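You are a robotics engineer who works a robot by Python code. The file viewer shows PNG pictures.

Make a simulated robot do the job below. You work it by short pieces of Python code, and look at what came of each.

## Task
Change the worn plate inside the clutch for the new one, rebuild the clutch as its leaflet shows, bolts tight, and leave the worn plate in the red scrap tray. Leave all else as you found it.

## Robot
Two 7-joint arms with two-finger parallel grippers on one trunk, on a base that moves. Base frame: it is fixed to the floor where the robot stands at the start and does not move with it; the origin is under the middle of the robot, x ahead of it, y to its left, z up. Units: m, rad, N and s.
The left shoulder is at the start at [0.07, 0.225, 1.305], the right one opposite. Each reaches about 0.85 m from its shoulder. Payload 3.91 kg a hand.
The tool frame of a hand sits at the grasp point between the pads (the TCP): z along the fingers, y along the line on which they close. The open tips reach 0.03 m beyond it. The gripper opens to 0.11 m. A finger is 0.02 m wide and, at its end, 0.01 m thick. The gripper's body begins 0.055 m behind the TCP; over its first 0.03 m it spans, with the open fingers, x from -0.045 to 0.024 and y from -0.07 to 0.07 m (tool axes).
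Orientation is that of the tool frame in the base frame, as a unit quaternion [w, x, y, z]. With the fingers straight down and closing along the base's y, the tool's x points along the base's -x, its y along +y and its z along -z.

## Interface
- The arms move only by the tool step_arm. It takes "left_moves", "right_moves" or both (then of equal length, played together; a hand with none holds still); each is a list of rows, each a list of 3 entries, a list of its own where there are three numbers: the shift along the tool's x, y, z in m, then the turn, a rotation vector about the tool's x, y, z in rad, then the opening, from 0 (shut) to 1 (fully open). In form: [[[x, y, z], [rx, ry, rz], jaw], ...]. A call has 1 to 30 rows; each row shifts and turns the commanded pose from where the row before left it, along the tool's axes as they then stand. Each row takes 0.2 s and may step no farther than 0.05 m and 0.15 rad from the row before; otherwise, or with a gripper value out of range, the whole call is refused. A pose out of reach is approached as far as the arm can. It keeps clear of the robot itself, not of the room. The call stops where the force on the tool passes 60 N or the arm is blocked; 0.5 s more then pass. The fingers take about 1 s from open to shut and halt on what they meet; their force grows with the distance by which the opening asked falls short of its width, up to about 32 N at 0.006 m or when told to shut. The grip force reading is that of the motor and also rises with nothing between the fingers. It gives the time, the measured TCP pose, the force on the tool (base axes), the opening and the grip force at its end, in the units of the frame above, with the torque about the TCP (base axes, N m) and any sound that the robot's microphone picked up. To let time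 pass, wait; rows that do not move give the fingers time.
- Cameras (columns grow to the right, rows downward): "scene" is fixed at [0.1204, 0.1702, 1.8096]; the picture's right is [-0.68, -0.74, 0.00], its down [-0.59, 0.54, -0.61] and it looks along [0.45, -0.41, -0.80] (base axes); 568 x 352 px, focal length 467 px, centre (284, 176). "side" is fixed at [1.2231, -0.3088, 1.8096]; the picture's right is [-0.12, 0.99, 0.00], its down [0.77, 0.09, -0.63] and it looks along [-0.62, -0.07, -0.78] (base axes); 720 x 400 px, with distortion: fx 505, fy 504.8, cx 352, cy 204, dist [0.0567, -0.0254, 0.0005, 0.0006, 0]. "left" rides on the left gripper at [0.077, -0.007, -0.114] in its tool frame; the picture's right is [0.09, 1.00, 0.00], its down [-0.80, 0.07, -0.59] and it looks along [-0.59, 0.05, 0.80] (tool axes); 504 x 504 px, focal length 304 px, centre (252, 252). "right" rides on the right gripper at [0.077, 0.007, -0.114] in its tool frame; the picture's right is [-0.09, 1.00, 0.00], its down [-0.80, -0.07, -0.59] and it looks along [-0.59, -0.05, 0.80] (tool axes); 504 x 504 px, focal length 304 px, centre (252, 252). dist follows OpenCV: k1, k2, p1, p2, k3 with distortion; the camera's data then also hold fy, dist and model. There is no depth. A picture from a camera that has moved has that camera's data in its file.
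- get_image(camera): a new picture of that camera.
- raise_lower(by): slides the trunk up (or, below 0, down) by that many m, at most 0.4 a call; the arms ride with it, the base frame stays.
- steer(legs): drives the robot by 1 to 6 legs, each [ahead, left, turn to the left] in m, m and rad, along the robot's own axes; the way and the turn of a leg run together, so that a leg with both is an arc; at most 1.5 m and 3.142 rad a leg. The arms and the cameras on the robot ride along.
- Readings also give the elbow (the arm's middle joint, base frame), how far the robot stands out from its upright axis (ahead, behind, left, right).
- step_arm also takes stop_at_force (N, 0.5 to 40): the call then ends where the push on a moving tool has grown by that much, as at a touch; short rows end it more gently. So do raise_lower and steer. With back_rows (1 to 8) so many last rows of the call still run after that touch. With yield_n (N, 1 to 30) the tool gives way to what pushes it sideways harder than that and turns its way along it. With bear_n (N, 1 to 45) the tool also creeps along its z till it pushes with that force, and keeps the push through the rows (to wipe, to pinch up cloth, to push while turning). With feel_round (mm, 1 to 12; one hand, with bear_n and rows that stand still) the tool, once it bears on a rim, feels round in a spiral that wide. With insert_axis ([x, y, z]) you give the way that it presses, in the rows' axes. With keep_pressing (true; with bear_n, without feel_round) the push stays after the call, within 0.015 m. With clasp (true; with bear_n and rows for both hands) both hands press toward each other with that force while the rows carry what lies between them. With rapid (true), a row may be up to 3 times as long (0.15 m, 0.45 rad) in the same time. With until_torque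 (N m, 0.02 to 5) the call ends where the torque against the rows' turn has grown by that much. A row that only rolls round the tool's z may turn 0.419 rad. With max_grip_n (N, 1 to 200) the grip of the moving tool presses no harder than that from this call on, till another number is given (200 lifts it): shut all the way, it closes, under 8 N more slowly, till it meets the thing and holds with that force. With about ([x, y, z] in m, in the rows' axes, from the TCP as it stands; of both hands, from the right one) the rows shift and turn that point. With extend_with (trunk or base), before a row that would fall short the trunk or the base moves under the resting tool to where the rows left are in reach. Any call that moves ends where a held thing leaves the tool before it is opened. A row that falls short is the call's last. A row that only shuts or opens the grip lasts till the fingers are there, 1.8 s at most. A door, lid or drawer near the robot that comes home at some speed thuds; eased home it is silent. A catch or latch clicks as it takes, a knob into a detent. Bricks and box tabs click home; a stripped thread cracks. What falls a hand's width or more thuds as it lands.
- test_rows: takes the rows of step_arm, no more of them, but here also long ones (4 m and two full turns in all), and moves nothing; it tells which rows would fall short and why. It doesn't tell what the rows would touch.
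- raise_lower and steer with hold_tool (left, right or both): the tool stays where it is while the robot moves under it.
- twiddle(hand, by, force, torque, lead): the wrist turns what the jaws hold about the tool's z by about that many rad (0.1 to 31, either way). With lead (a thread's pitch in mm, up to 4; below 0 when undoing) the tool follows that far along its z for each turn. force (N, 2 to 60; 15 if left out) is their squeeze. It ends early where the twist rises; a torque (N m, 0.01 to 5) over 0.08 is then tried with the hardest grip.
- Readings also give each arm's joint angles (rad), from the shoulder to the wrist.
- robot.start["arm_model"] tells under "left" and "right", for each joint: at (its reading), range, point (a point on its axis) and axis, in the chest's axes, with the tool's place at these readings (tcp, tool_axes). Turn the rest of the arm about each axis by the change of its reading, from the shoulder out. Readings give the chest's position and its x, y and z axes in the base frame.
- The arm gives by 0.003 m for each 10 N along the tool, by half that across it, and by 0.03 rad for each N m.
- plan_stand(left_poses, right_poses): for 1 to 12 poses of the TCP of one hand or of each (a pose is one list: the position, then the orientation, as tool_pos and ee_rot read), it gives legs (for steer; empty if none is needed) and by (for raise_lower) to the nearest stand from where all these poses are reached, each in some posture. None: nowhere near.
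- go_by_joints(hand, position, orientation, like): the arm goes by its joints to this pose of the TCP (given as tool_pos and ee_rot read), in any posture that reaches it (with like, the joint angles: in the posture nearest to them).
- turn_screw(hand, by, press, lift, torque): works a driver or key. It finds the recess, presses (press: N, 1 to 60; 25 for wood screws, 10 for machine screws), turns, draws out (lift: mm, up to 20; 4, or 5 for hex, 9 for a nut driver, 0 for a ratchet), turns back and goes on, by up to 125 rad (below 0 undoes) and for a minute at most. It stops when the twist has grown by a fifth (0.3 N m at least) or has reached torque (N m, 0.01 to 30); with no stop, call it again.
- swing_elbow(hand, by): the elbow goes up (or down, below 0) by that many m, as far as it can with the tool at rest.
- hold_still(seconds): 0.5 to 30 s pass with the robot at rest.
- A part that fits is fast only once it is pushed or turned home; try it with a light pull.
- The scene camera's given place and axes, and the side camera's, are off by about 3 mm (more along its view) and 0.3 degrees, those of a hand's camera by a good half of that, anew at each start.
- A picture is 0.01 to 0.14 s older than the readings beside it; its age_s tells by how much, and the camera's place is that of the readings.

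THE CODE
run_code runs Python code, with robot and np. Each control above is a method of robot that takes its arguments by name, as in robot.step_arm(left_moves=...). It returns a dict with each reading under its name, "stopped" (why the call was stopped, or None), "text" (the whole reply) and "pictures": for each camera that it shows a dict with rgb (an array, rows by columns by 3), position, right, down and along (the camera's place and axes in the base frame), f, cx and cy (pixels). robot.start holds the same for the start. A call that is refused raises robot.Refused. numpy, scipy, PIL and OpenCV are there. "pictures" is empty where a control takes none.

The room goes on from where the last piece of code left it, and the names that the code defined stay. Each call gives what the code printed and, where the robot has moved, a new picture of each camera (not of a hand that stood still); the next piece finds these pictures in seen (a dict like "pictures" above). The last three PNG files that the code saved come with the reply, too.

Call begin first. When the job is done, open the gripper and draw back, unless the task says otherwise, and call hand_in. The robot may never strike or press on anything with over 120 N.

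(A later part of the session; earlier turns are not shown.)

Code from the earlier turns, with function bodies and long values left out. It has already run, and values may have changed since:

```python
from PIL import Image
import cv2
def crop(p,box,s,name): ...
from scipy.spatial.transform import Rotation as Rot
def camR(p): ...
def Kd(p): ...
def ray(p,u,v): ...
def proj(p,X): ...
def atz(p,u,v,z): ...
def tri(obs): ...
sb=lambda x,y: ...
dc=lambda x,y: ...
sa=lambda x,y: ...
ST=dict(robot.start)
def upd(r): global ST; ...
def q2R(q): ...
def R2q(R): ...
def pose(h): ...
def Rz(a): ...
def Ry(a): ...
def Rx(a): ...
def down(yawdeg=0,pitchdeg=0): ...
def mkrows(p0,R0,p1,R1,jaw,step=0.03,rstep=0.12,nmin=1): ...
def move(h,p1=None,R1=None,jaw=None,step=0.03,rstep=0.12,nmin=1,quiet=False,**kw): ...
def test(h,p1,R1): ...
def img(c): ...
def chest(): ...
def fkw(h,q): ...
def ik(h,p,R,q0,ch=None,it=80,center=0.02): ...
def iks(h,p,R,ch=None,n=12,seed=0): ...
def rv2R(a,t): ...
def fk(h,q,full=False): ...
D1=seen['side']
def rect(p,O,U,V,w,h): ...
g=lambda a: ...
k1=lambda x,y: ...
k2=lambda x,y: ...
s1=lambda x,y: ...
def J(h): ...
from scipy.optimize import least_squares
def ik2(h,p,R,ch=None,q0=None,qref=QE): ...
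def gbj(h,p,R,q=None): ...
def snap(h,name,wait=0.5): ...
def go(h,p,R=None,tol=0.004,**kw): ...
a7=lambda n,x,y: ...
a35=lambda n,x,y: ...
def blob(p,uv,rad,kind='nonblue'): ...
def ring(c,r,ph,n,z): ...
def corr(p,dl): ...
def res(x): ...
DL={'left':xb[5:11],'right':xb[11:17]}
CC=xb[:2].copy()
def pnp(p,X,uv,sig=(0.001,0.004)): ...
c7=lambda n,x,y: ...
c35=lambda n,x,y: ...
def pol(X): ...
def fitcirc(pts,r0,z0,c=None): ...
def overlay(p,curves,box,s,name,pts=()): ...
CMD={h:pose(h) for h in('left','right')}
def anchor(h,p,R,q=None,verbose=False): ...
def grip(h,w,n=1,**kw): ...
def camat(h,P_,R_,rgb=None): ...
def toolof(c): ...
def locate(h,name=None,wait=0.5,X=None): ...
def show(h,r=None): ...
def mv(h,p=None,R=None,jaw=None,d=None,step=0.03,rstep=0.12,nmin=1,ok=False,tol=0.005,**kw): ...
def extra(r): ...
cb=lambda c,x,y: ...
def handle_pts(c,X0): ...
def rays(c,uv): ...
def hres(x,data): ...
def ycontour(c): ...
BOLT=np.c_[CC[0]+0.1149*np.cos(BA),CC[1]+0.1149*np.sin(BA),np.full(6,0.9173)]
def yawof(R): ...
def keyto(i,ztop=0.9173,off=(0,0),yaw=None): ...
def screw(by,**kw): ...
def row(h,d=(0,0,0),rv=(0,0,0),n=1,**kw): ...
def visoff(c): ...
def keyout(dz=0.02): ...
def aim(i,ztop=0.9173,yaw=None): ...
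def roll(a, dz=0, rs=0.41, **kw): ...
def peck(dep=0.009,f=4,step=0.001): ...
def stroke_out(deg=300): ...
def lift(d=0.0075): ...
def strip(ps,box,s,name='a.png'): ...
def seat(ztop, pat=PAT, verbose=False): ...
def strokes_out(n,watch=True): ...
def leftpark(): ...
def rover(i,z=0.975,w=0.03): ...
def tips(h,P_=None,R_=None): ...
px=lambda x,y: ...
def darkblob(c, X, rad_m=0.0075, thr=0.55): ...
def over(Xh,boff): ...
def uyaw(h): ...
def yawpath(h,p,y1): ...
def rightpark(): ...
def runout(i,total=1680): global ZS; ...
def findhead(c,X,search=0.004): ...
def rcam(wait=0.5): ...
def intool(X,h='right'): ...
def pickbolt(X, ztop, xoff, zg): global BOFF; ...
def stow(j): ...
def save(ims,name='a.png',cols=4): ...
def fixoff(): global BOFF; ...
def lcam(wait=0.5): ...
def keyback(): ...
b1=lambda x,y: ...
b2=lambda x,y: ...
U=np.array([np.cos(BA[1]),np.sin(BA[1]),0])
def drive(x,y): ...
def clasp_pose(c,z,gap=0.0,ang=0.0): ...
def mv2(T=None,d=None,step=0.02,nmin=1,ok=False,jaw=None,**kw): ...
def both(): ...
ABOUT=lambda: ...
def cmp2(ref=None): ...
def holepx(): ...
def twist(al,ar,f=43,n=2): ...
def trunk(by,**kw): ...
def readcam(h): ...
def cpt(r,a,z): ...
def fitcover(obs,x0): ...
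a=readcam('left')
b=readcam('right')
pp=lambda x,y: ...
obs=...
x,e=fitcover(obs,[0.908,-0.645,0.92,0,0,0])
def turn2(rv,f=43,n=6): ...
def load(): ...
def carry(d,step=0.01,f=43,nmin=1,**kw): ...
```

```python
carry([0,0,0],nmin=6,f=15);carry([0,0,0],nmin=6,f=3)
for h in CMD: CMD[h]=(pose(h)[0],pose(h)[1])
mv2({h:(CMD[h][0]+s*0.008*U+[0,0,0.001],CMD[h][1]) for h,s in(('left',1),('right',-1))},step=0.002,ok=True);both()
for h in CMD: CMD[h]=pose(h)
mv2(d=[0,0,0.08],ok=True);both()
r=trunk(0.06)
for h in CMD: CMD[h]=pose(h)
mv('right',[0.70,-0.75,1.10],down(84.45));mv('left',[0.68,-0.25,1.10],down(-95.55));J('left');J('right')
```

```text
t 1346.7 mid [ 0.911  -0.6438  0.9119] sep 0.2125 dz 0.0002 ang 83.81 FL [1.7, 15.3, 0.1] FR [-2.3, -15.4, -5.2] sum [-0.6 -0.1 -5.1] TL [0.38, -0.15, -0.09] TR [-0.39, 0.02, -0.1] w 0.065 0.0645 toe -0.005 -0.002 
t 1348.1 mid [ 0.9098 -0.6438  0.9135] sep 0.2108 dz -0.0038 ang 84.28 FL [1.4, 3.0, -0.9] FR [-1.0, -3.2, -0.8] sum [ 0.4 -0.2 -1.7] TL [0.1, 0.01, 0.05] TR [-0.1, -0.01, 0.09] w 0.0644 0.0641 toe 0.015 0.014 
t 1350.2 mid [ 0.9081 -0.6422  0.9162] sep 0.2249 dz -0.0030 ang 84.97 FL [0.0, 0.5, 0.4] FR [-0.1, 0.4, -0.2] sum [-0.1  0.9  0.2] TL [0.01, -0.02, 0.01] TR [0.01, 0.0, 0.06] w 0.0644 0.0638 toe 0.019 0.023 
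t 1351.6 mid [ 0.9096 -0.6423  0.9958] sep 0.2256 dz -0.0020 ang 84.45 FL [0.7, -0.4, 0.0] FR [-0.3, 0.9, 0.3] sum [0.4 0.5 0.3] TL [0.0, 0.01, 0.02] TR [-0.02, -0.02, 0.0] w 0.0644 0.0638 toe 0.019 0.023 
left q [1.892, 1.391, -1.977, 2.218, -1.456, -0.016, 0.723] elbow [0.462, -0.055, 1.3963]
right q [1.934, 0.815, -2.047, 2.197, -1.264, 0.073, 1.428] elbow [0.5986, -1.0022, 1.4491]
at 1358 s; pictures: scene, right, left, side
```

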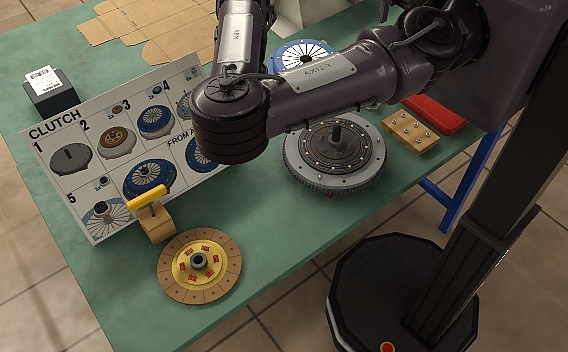

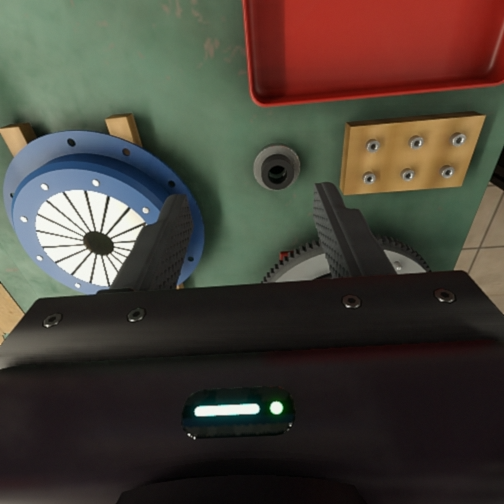

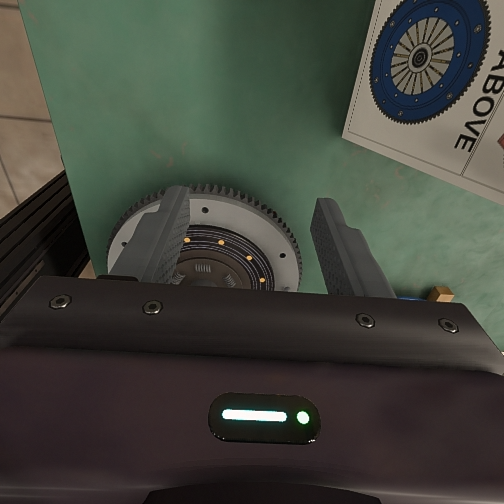

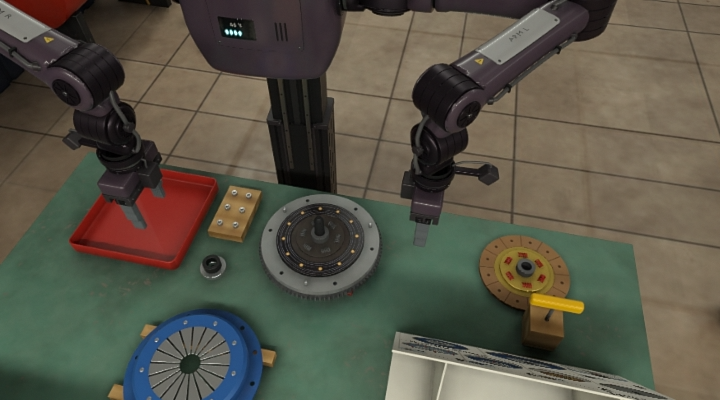

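```python
drive(0.18,-0.47);r=trunk(0.015)
for h in CMD: CMD[h]=pose(h)
mv('left',[0.58,-0.10,1.10],down(-95.55))
anchor('right',[*CC,1.09],down(84.45),verbose=True);WA=rcam()
mv('right',[0.60,-0.56,1.04],Rx(np.radians(25))@down(84.45));WB=rcam()
mv('right',[*CC,1.06],down(84.45))
crop(WA,(70,0,430,300),3,'a.png');crop(WB,(70,0,430,300),3,'b.png')
```

```text
None [0.1806, -0.4646, 0.003] [0.1821, -0.4708, 1.3824]
right t 1365.1 [ 0.6119 -0.4489  1.0899] z [-0.001  0.001] yaw 84.3 F [0.3, -0.3, 0.0] T [-0.03, 0.01, 0.0] w 0.0638 g 0.1 stop 
right q [1.794, 0.124, -1.962, 1.66, -1.187, 0.187, 1.63] elbow [0.5467, -0.7176, 1.4574]
at 1369 s; pictures: scene, right, left, side, a.png, b.png
```

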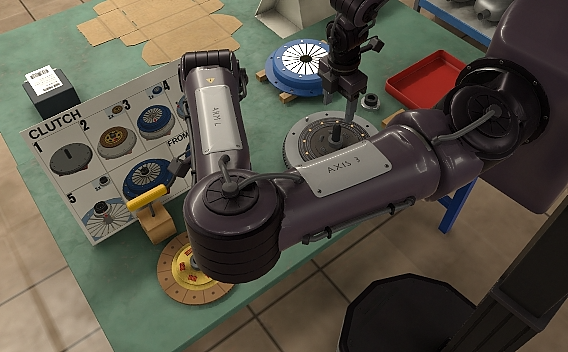

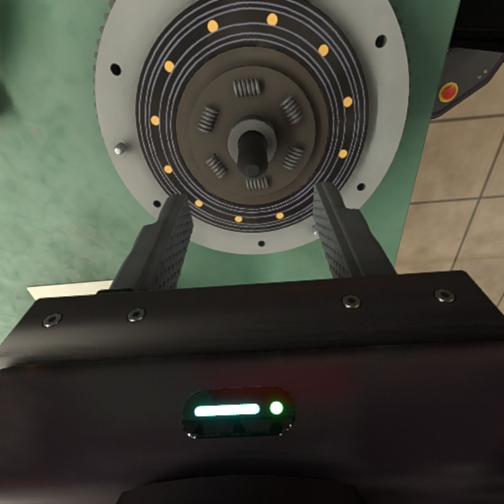

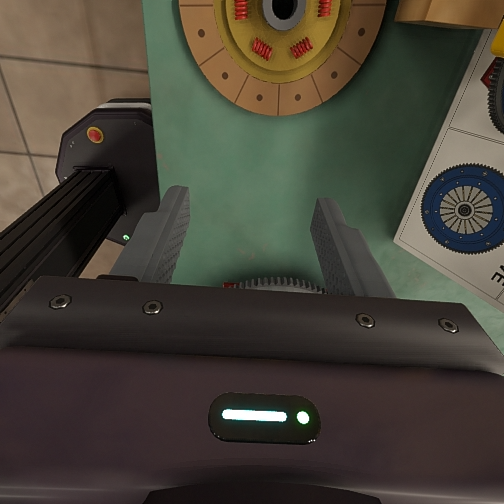

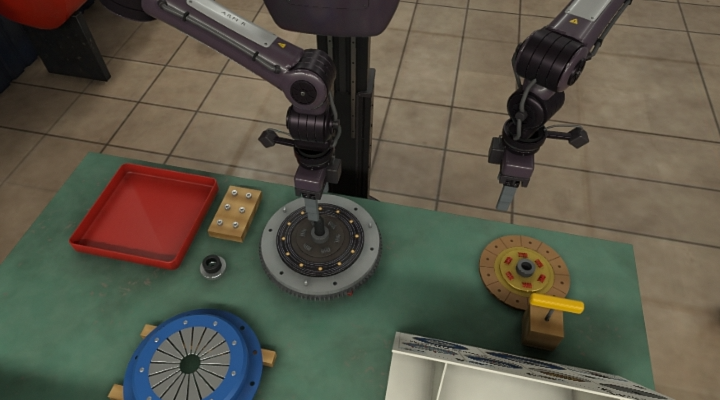

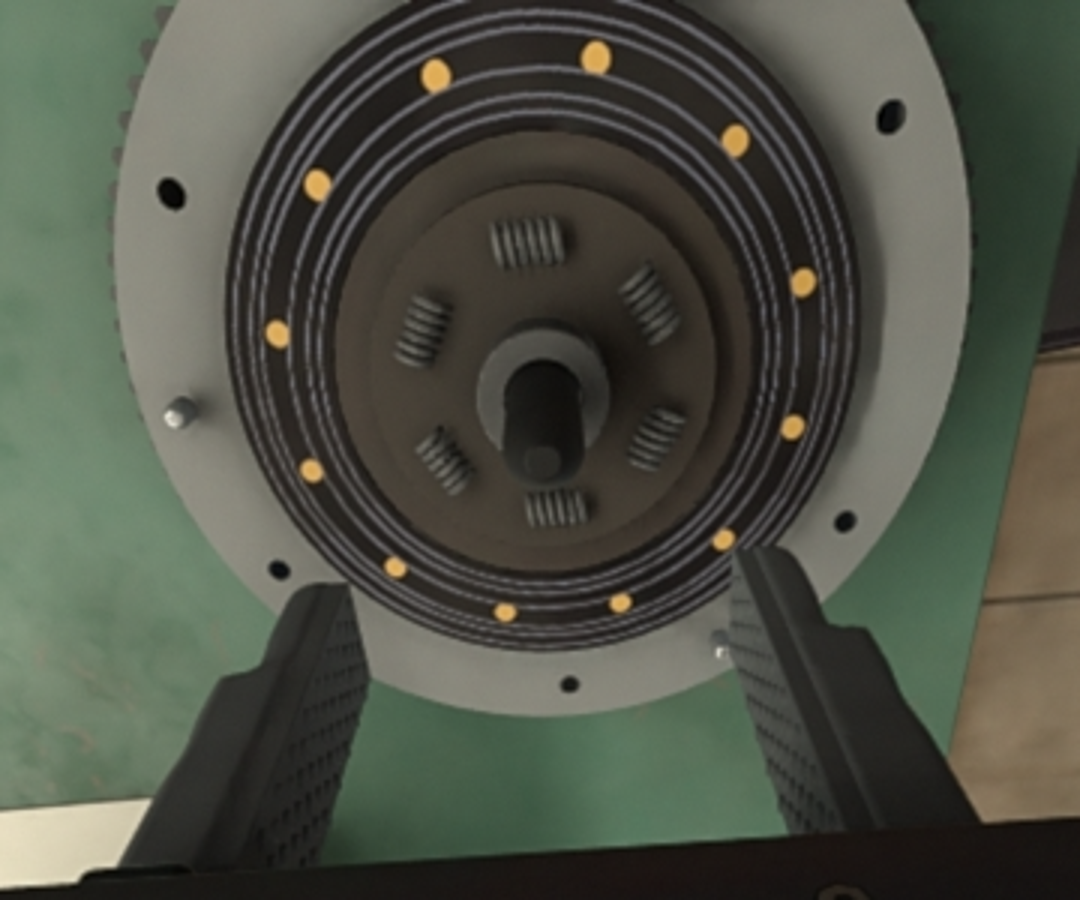

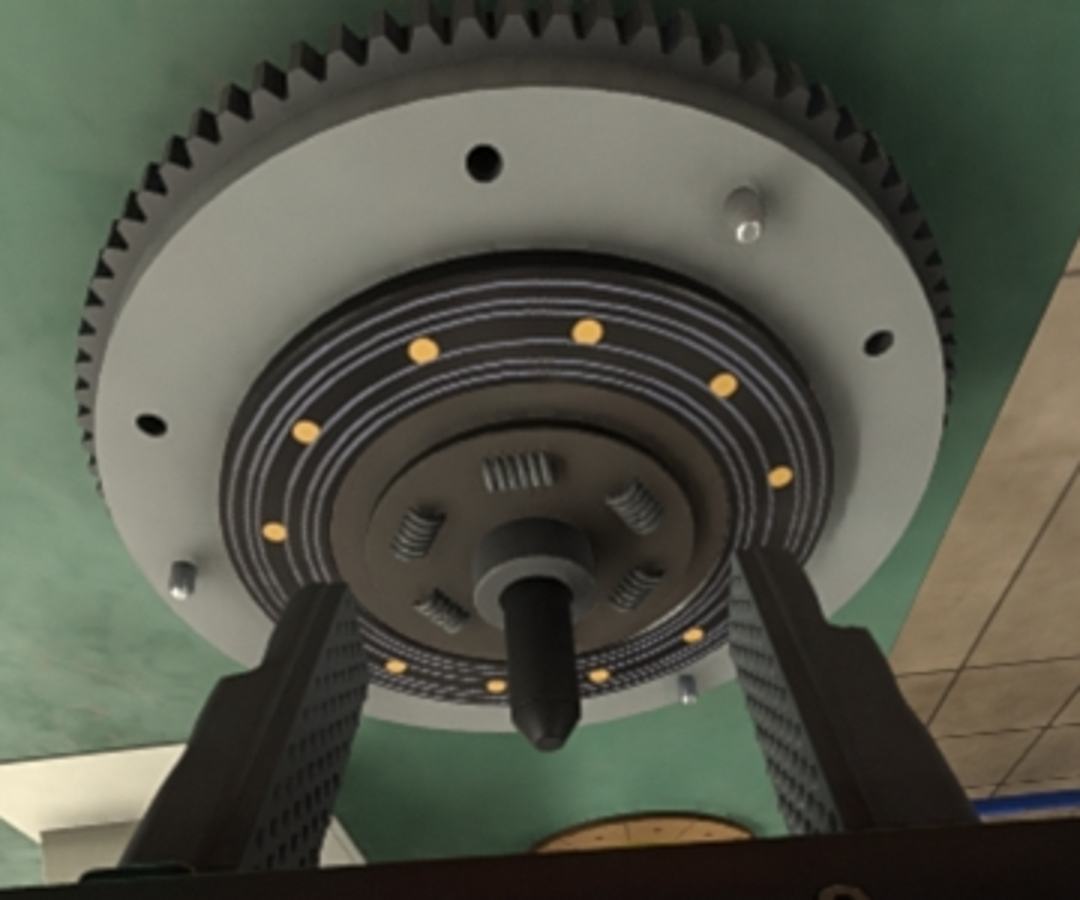

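```python
p3=lambda x,y:np.array([70+(x+.5)/3-.5,(y+.5)/3-.5])
FH=BOLT.copy();FH[:,2]=0.9055;SH=np.r_[CC,0.9863]
WA2,d=pnp(WA,[FH[5],FH[3],FH[0],FH[2],FH[1],SH],[p3(171,193),p3(891,117),p3(279,569),p3(845,521),p3(570,684),p3(542,462)]);print(d*1e3)
WB2,d=pnp(WB,[FH[4],FH[5],FH[3],SH],[p3(484,163),p3(151,424),p3(878,343),p3(547,742)]);print(d*1e3)
wa=lambda x,y:(WA2,*p3(x,y));wb=lambda x,y:(WB2,*p3(x,y))
print('hub top',fitcirc([wa(543,329),wa(478,395),wa(609,395),wb(533,555),wb(473,596),wb(595,592)],.018,.93))
print('hub foot',[pol(atz(*wb(533,518),z)) for z in(0.915,0.918,0.921)])
print('damper',fitcirc([wa(543,183),wa(716,365),wa(372,365),wb(530,427),wb(694,535),wb(367,545)],.05,.918))
print('lining',fitcirc([wa(226,300),wa(859,300),wa(543,651),wb(527,262),wb(221,500),wb(832,480)],.093,.912))
for a,b in[((528,242),(518,472)),((650,304),(635,507)),((422,332),(418,533)),((656,438),(637,590))]: print(pol(tri([wa(*a),wb(*b)])[0]))
print('spring in/out',pol(atz(*wa(529,267),0.922)),pol(atz(*wa(527,217),0.922)))
print('fly hole',pol(tri([wa(171,193),wb(151,424)])[0]))
print('tray',[atz(D1,*p,0.88) for p in[(124,165),(217,178),(176,267),(70,243)]])
```

```text
[ 1.3888  0.3686  0.5945 -5.0812 -4.1376 -0.2269]
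[ 0.763   0.2889 -0.3985 -2.8645 -2.9146 -3.0839]
hub top (array([0.019, 0.933]), np.float64(0.0003424047620948223))
hub foot ['r 0.0153 a -102.97 z 0.9150', 'r 0.0185 a -101.80 z 0.9180', 'r 0.0216 a -100.98 z 0.9210']
damper (array([0.0519, 0.9168]), np.float64(0.0005497822116965201))
lining (array([0.0955, 0.9119]), np.float64(0.0007526931546948529))
r 0.0382 a -94.53 z 0.9188
r 0.0382 a -154.52 z 0.9193
r 0.0380 a -33.87 z 0.9188
r 0.0383 a 146.38 z 0.9207
spring in/out r 0.0326 a -94.00 z 0.9220 r 0.0445 a -95.26 z 0.9220
fly hole r 0.1149 a -35.54 z 0.9057
tray [array([ 0.4237, -0.9769,  0.88  ]), array([ 0.4382, -0.7365,  0.88  ]), array([ 0.6962, -0.7501,  0.88  ]), array([ 0.6628, -0.9993,  0.88  ])]
at 1369 s; pictures: none, as the robot has not moved
```

```python
mv('right',[0.56,-0.86,1.10]);J('right');TA=rcam()
mv('right',[0.56,-0.93,1.10]);TB=rcam()
Image.fromarray(np.hstack([overlay(c,[],(0,0,504,300),1.6,None) for c in(TA,TB)])).save('a.png')
for c,f in((TA,'b.png'),(TB,'c.png')):
    im=rect(c,np.array([0.38,-1.05,0.88]),np.array([0.36,0,0]),np.array([0,0.36,0]),721,721);Image.fromarray(im).save(f)
```

```text
right q [2.176, 1.424, -2.334, 2.011, -1.386, 0.009, 0.653] elbow [0.3052, -0.9916, 1.4162]
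at 1375 s; pictures: scene, right, side, a.png, b.png, c.png
```

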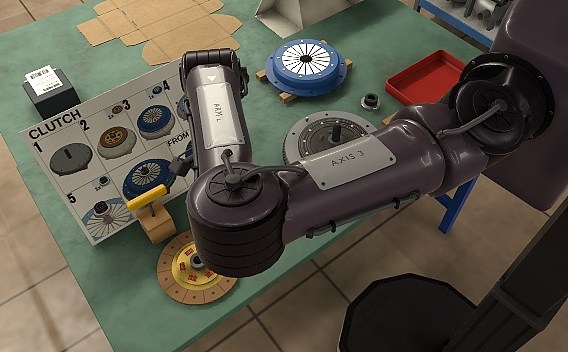

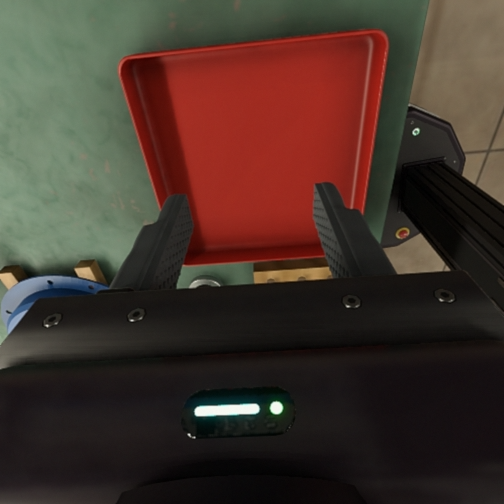

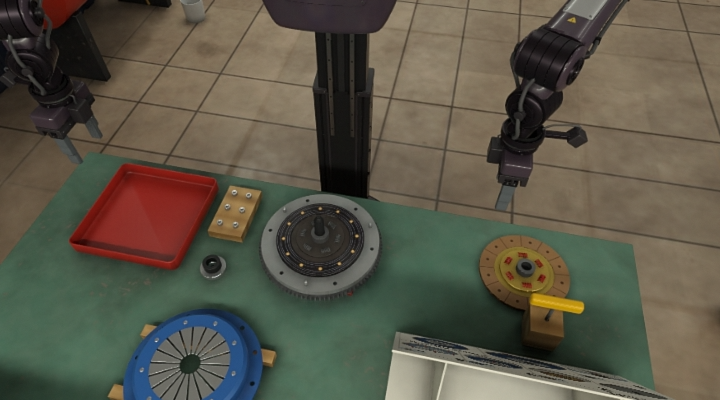

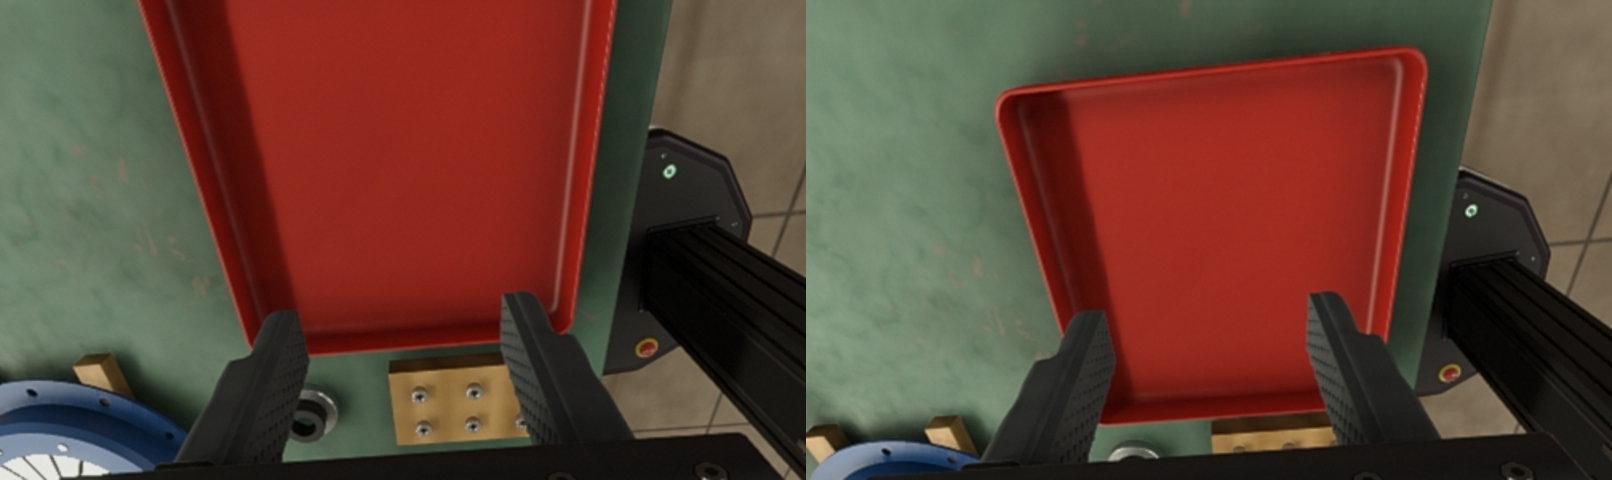

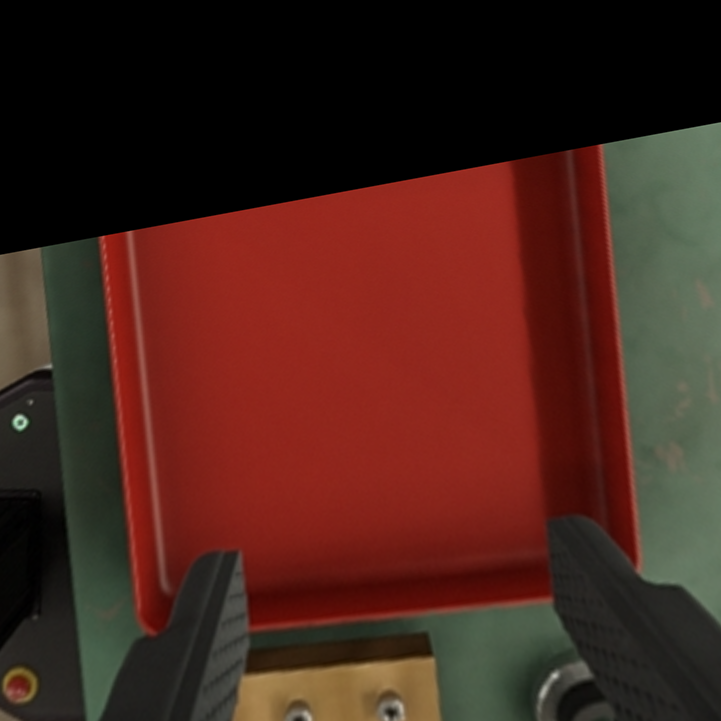

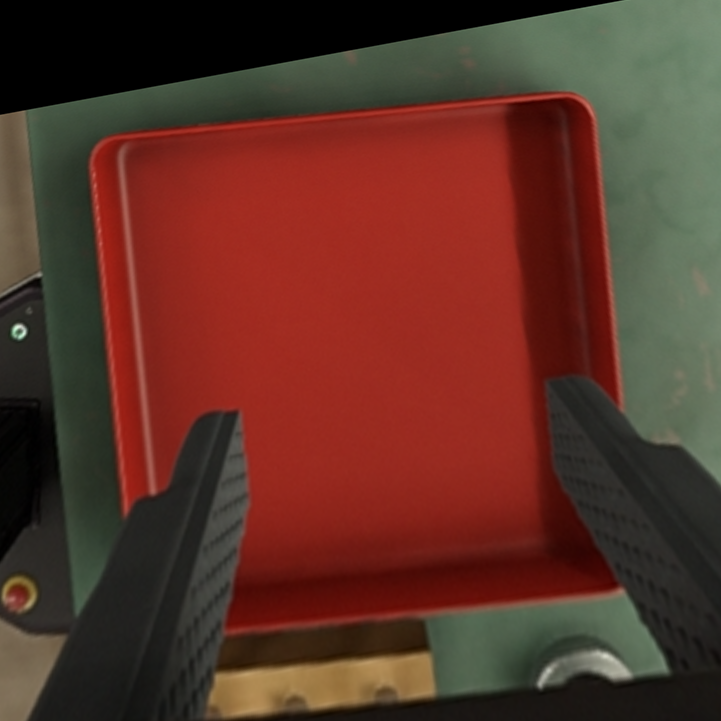

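```python
TRAY=np.array([0.5625,-0.8675])
mv('right',[*CC,1.09]);anchor('right',[*CC,1.06],down(84.45));grip('right',0.047)
c=rcam();X=atz(c,*proj(c,SH),0.9863)
mv('right',[*CC,0.975],step=0.01,stop_at_force=5)
r=mv('right',[*CC,0.9515],step=0.003,stop_at_force=4,ok=True);show('right')
c=rcam();overlay(c,[ring(CC,0.019,0,40,0.933),ring(CC,0.0045,0,12,0.9863)],(170,130,340,300),5,'a.png',tips('right'));
```

```text
right t 1387.1 [ 0.6136 -0.4526  0.9523] z [-0.009 -0.002] yaw 84.2 F [-0.3, -0.9, 1.9] T [-0.01, 0.0, -0.03] w 0.0468 g 0.2 stop
at 1388 s; pictures: scene, right, side, a.png
```

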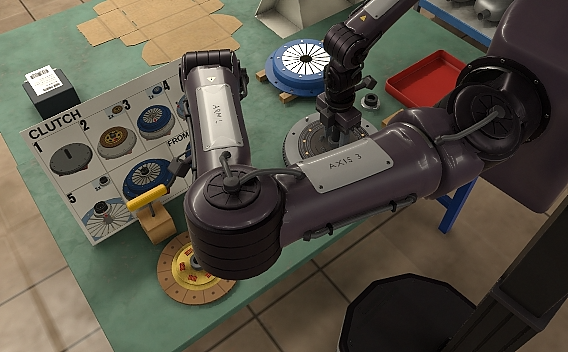

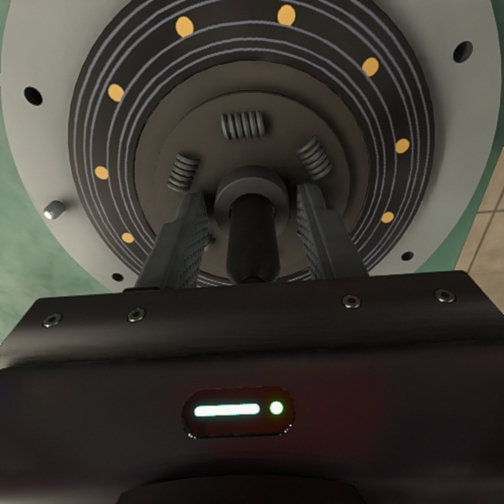

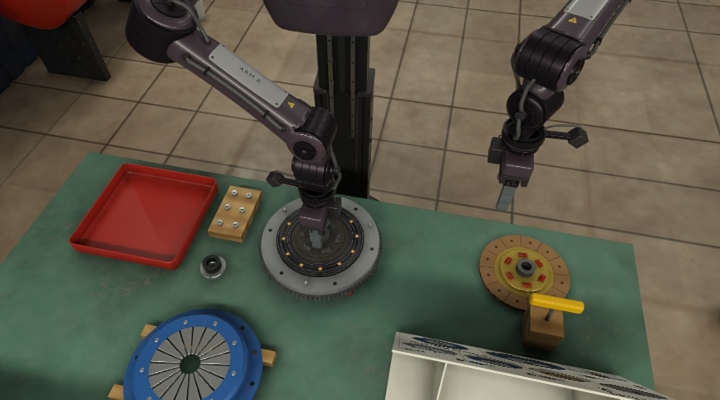

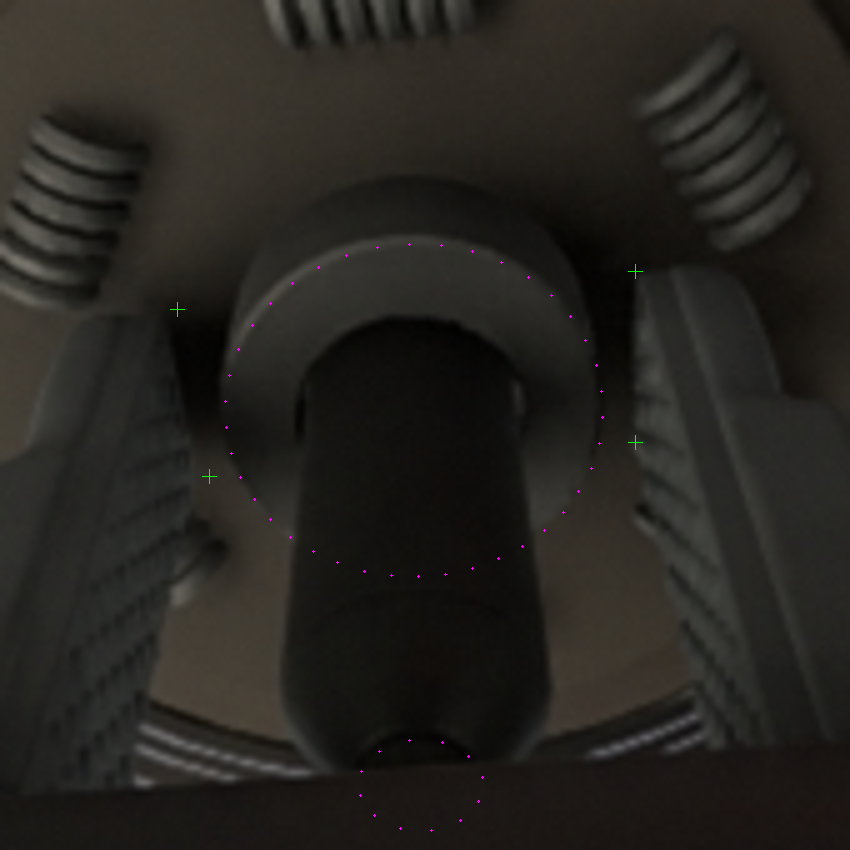

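```python
grip('right',0,max_grip_n=200);grip('right',0,n=3);show('right')
r=mv('right',d=[0,0,0.008],step=0.002,stop_at_force=22,ok=True);show('right')
if not r['stopped']:
    r=mv('right',d=[0,0,0.092],step=0.005,stop_at_force=12,ok=True);show('right')
c=rcam();show('right');overlay(c,[],(170,130,340,300),5,'a.png',tips('right'));
```

```text
right t 1389.5 [ 0.6133 -0.4528  0.9527] z [-0.006  0.   ] yaw 84.3 F [-0.7, -2.4, 2.9] T [0.01, 0.05, 0.02] w 0.0376 g 32.5 stop 
right t 1390.9 [ 0.613  -0.4511  0.9588] z [-0.006  0.   ] yaw 84.3 F [0.9, -0.2, -8.0] T [0.0, -0.03, 0.0] w 0.0376 g 32.0 stop 
right t 1395.1 [ 0.6135 -0.4506  1.0525] z [-0.006  0.003] yaw 84.3 F [0.0, -0.2, -7.9] T [-0.02, 0.02, -0.01] w 0.0376 g 31.8 stop 
right t 1395.6 [ 0.6134 -0.4505  1.0521] z [-0.006  0.   ] yaw 84.4 F [-0.3, -0.6, -7.9] T [0.01, 0.0, 0.0] w 0.0376 g 32.1 stop
at 1396 s; pictures: scene, right, side, a.png
```

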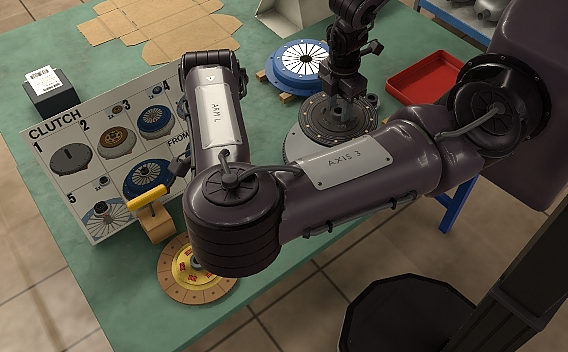

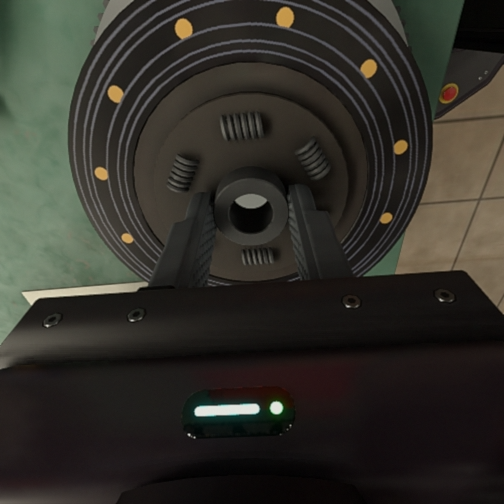

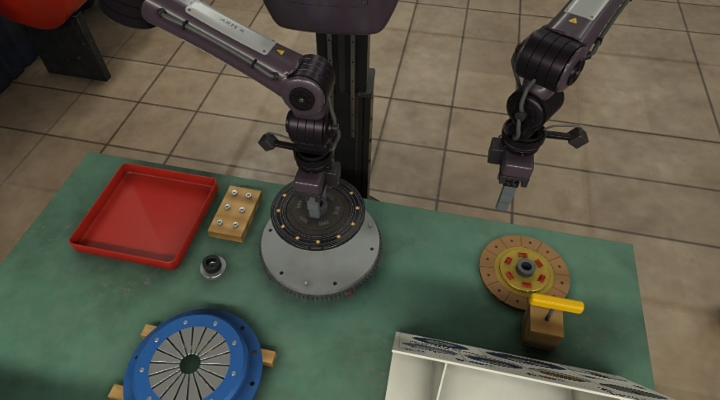

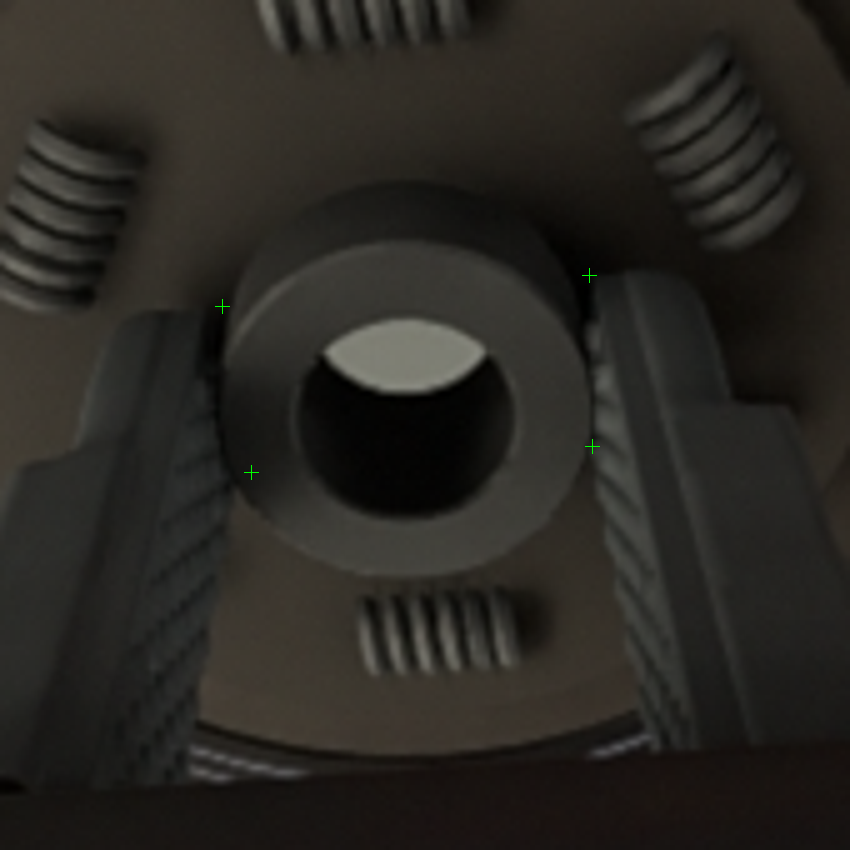

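```python
mv('right',[*TRAY,1.05],step=0.015);mv('right',[*TRAY,0.945],step=0.015);show('right')
c=rcam(0);overlay(c,[],(0,0,504,300),2,'a.png')
r=mv('right',[*TRAY,0.912],step=0.005,stop_at_force=5,ok=True);show('right')
if not r['stopped']: r=mv('right',[*TRAY,0.89],step=0.001,stop_at_force=6,ok=True);show('right')
```

```text
right t 1404.9 [ 0.5618 -0.8678  0.9435] z [-0.006  0.003] yaw 84.4 F [-0.3, 0.3, -7.6] T [0.0, 0.04, 0.02] w 0.0376 g 31.8 stop 
right t 1407.3 [ 0.5611 -0.869   0.9117] z [-0.006  0.003] yaw 84.4 F [-0.1, -0.3, -8.0] T [0.01, 0.0, -0.01] w 0.0376 g 32.2 stop 
right t 1410.3 [ 0.5605 -0.8681  0.8997] z [-0.006  0.003] yaw 84.4 F [0.0, 0.8, -7.2] T [0.02, -0.01, 0.01] w 0.0376 g 32.5 stop stopped in row 13 (right hand): the force on the tool changed by as mu
at 1410 s; pictures: scene, right, side, a.png
```

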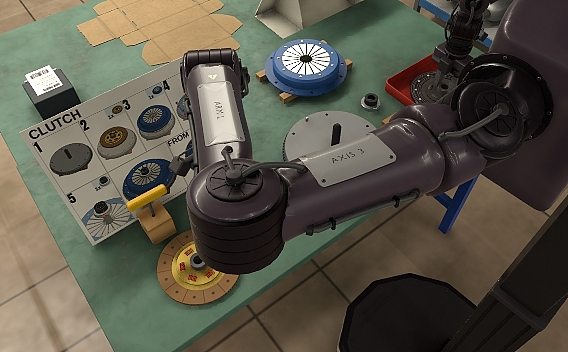

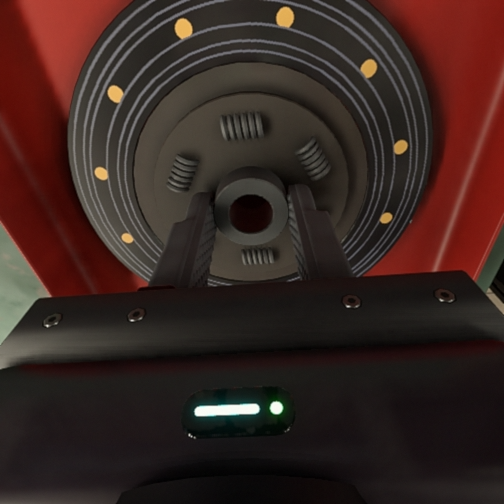

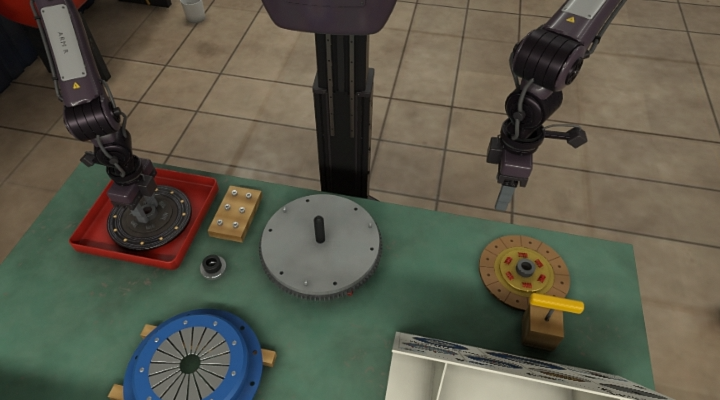

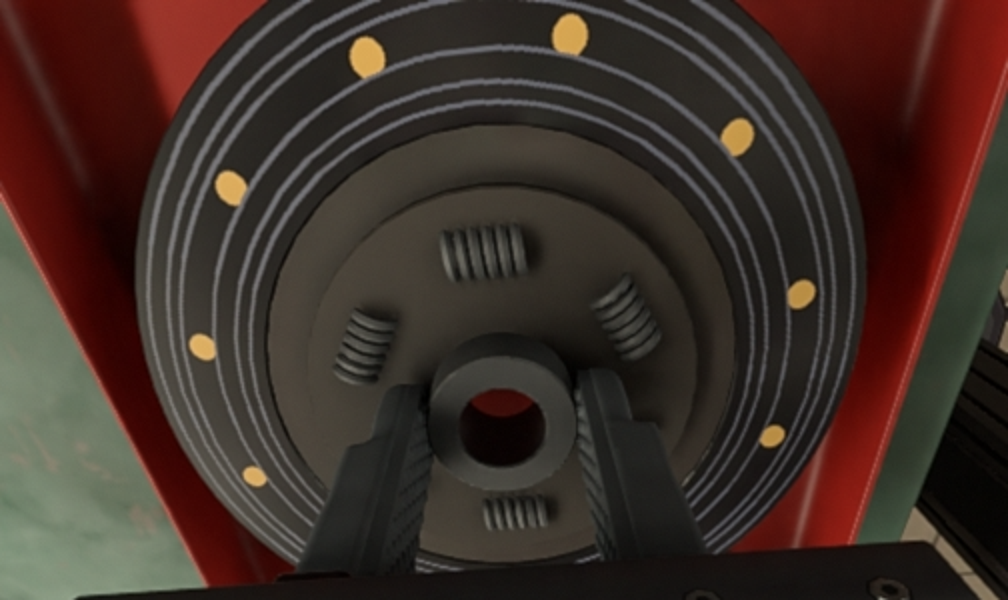

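```python
for k in range(4):
    mv('right',d=[0,0,-0.0008],nmin=2);show('right')
    if ST['right_force'][2]>-2: break
grip('right',0.047);mv('right',d=[0,0,0.03],step=0.005);mv('right',[0.56,-0.82,1.06])
NP=np.array([0.6076,-0.0065])
anchor('left',[*NP,1.03],down(-120));grip('left',0.047);mv('left',[*NP,0.95]);J('left')
c=lcam();im=rect(c,np.r_[NP-0.06,0.8776],np.array([0.12,0,0]),np.array([0,0.12,0]),601,601)
for r_ in(95,56): cv2.circle(im,(300,300),r_,(255,0,255),1)
Image.fromarray(im).save('a.png')
```

```text
right t 1410.9 [ 0.5603 -0.8672  0.9007] z [-0.006  0.003] yaw 84.4 F [0.1, 0.2, -6.5] T [-0.04, -0.08, 0.02] w 0.0376 g 32.5 stop 
right t 1411.3 [ 0.5602 -0.8672  0.9007] z [-0.006  0.003] yaw 84.4 F [1.0, -1.4, -4.1] T [0.11, 0.08, 0.04] w 0.0376 g 31.7 stop 
right t 1411.9 [ 0.5602 -0.8671  0.9007] z [-0.003  0.   ] yaw 84.4 F [0.0, -0.6, -1.1] T [0.13, 0.16, 0.01] w 0.0376 g 32.5 stop 
left q [1.484, 1.218, -2.079, 1.463, -0.979, 0.031, -0.262] elbow [0.3694, 0.0265, 1.375]
at 1421 s; pictures: scene, right, left, side, a.png
```

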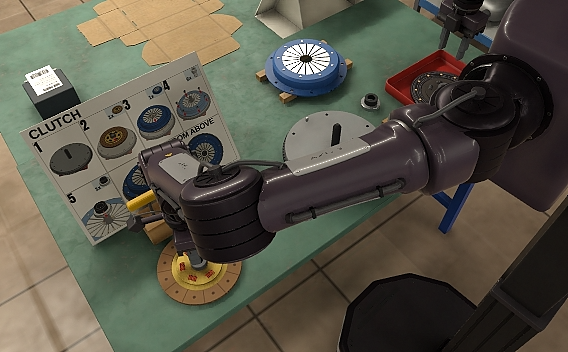

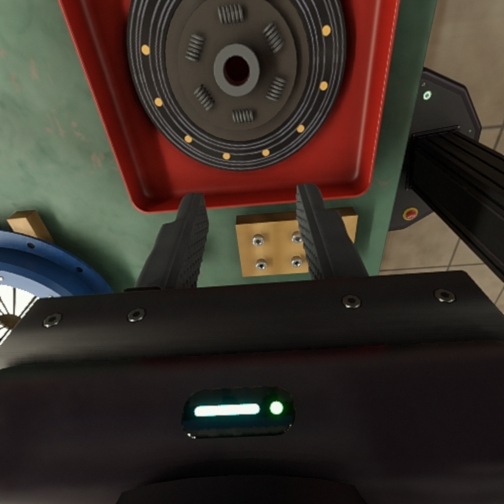

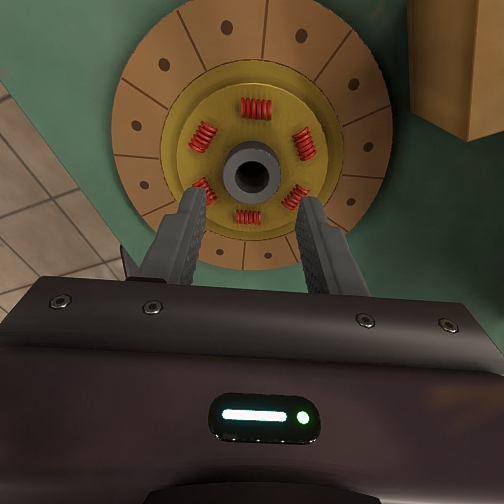

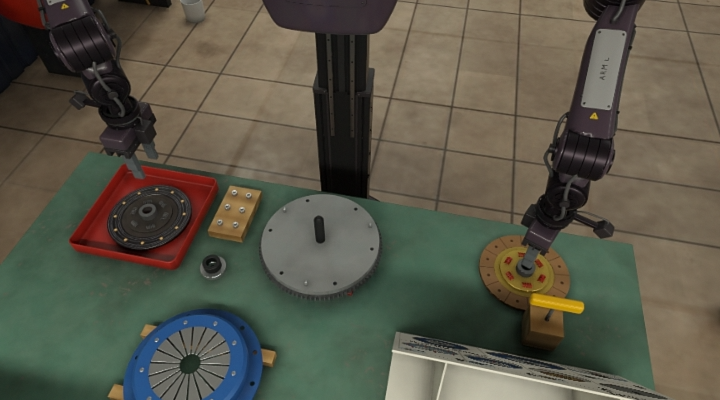

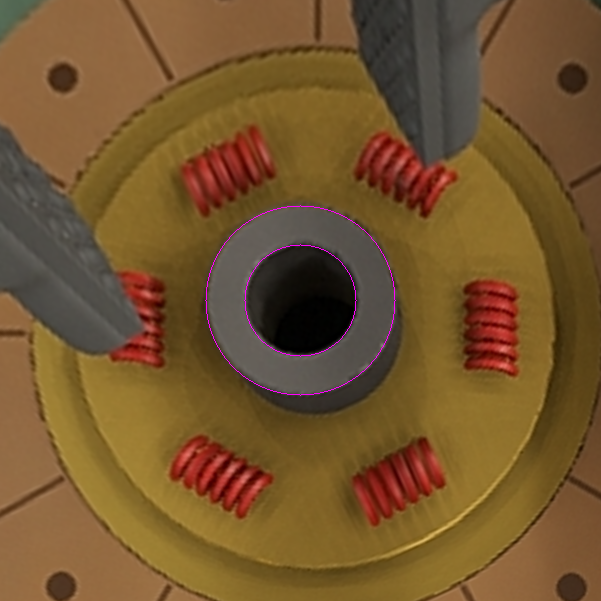

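```python
r=mv('left',[*NP,0.8975],step=0.003,stop_at_force=4,ok=True);show('left')
grip('left',0,max_grip_n=200);grip('left',0,n=3);show('left')
NG=lcam()
r=mv('left',d=[0,0,0.008],step=0.002,stop_at_force=22,ok=True);show('left')
mv('left',[*NP,1.06],step=0.01);show('left')
c=lcam()
def hubview(c,h='left',zt=0.0199):
    P_,R_=CMD[h];O=P_+R_@[-0.03,-0.03,zt]
    im=rect(c,O,R_@[0,0.06,0],R_@[0.06,0,0],601,601)
    for r_ in(190,112): cv2.circle(im,(300,300),r_,(255,0,255),1)
    return im
Image.fromarray(hubview(c)).save('a.png');crop(img('side'),(440,160,640,340),4,'b.png')
```

```text
left t 1425.6 [ 0.607  -0.0064  0.8979] z [-0.002 -0.001] yaw -119.9 F [0.5, 0.4, -0.4] T [-0.01, 0.01, 0.01] w 0.0476 g 0.0 stop 
left t 1427.4 [ 0.6072 -0.0065  0.8981] z [-0.002 -0.001] yaw -120.0 F [0.8, -1.1, -0.1] T [-0.02, -0.01, -0.01] w 0.0376 g 32.5 stop 
left t 1429.3 [ 0.6069 -0.0062  0.9026] z [-0.002 -0.004] yaw -119.9 F [-0.7, -0.3, -9.0] T [0.01, 0.02, -0.02] w 0.0376 g 31.7 stop 
left t 1433.6 [ 0.6072 -0.0062  1.0598] z [-0.002 -0.004] yaw -120.0 F [-0.3, 0.5, -8.4] T [0.02, 0.0, 0.03] w 0.0376 g 32.1 stop
at 1434 s; pictures: scene, left, side, a.png, b.png
```

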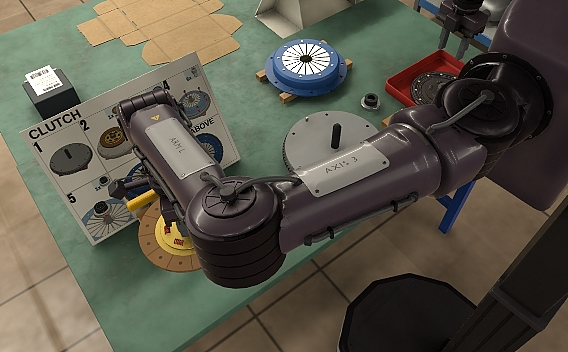

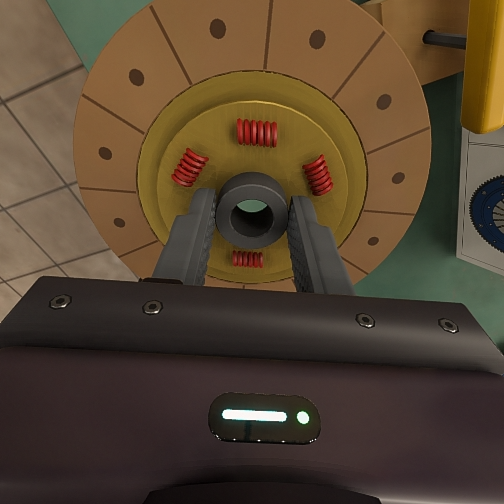

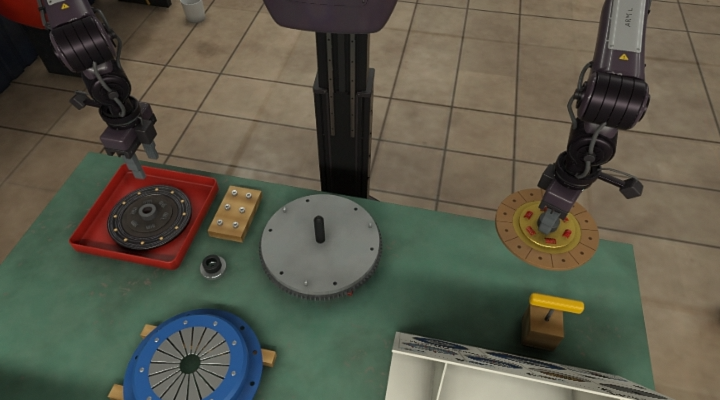

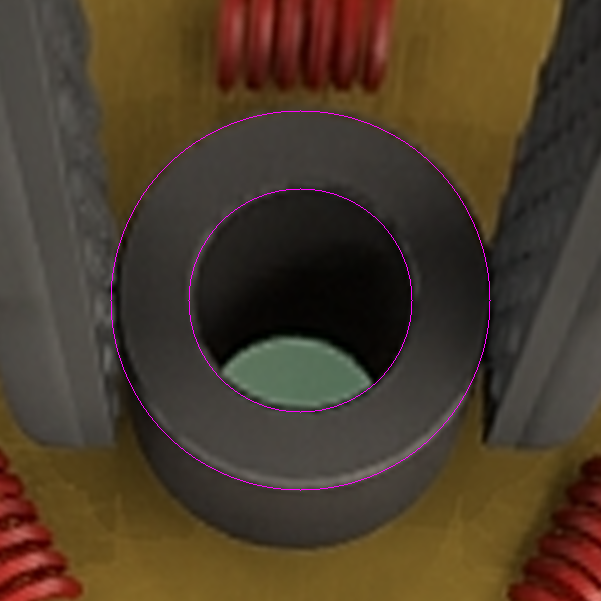

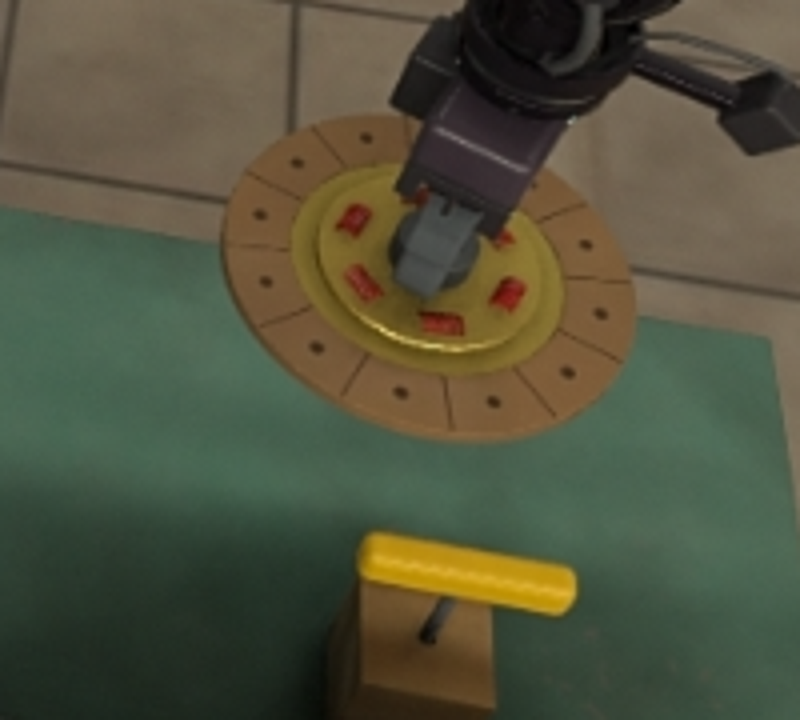

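```python
tgt=CC+[-0.0003,-0.0008]
mv('left',[*tgt,1.06],step=0.015);J('left')
mv('left',[*tgt,1.04],step=0.005);show('left')
r=mv('left',[*tgt,1.005],step=0.002,stop_at_force=5,ok=True);show('left')
if not r['stopped']:
    r=mv('left',[*tgt,0.962],step=0.003,stop_at_force=6,ok=True);show('left')
```

```text
left q [1.66, 0.253, -1.939, 1.695, -1.213, 0.042, 0.908] elbow [0.542, -0.1914, 1.4263]
left t 1442.6 [ 0.6116 -0.4529  1.0401] z [-0.003 -0.002] yaw -119.9 F [-0.2, -0.4, -9.1] T [-0.02, -0.02, 0.0] w 0.0376 g 32.0 stop 
left t 1445.4 [ 0.6132 -0.4527  1.0246] z [-0.004  0.007] yaw -120.0 F [-0.2, 1.4, -8.1] T [0.1, -0.02, 0.01] w 0.0376 g 31.8 stop stopped in row 11 (left hand): the force on the tool changed by as muc
at 1445 s; pictures: scene, left, side
```

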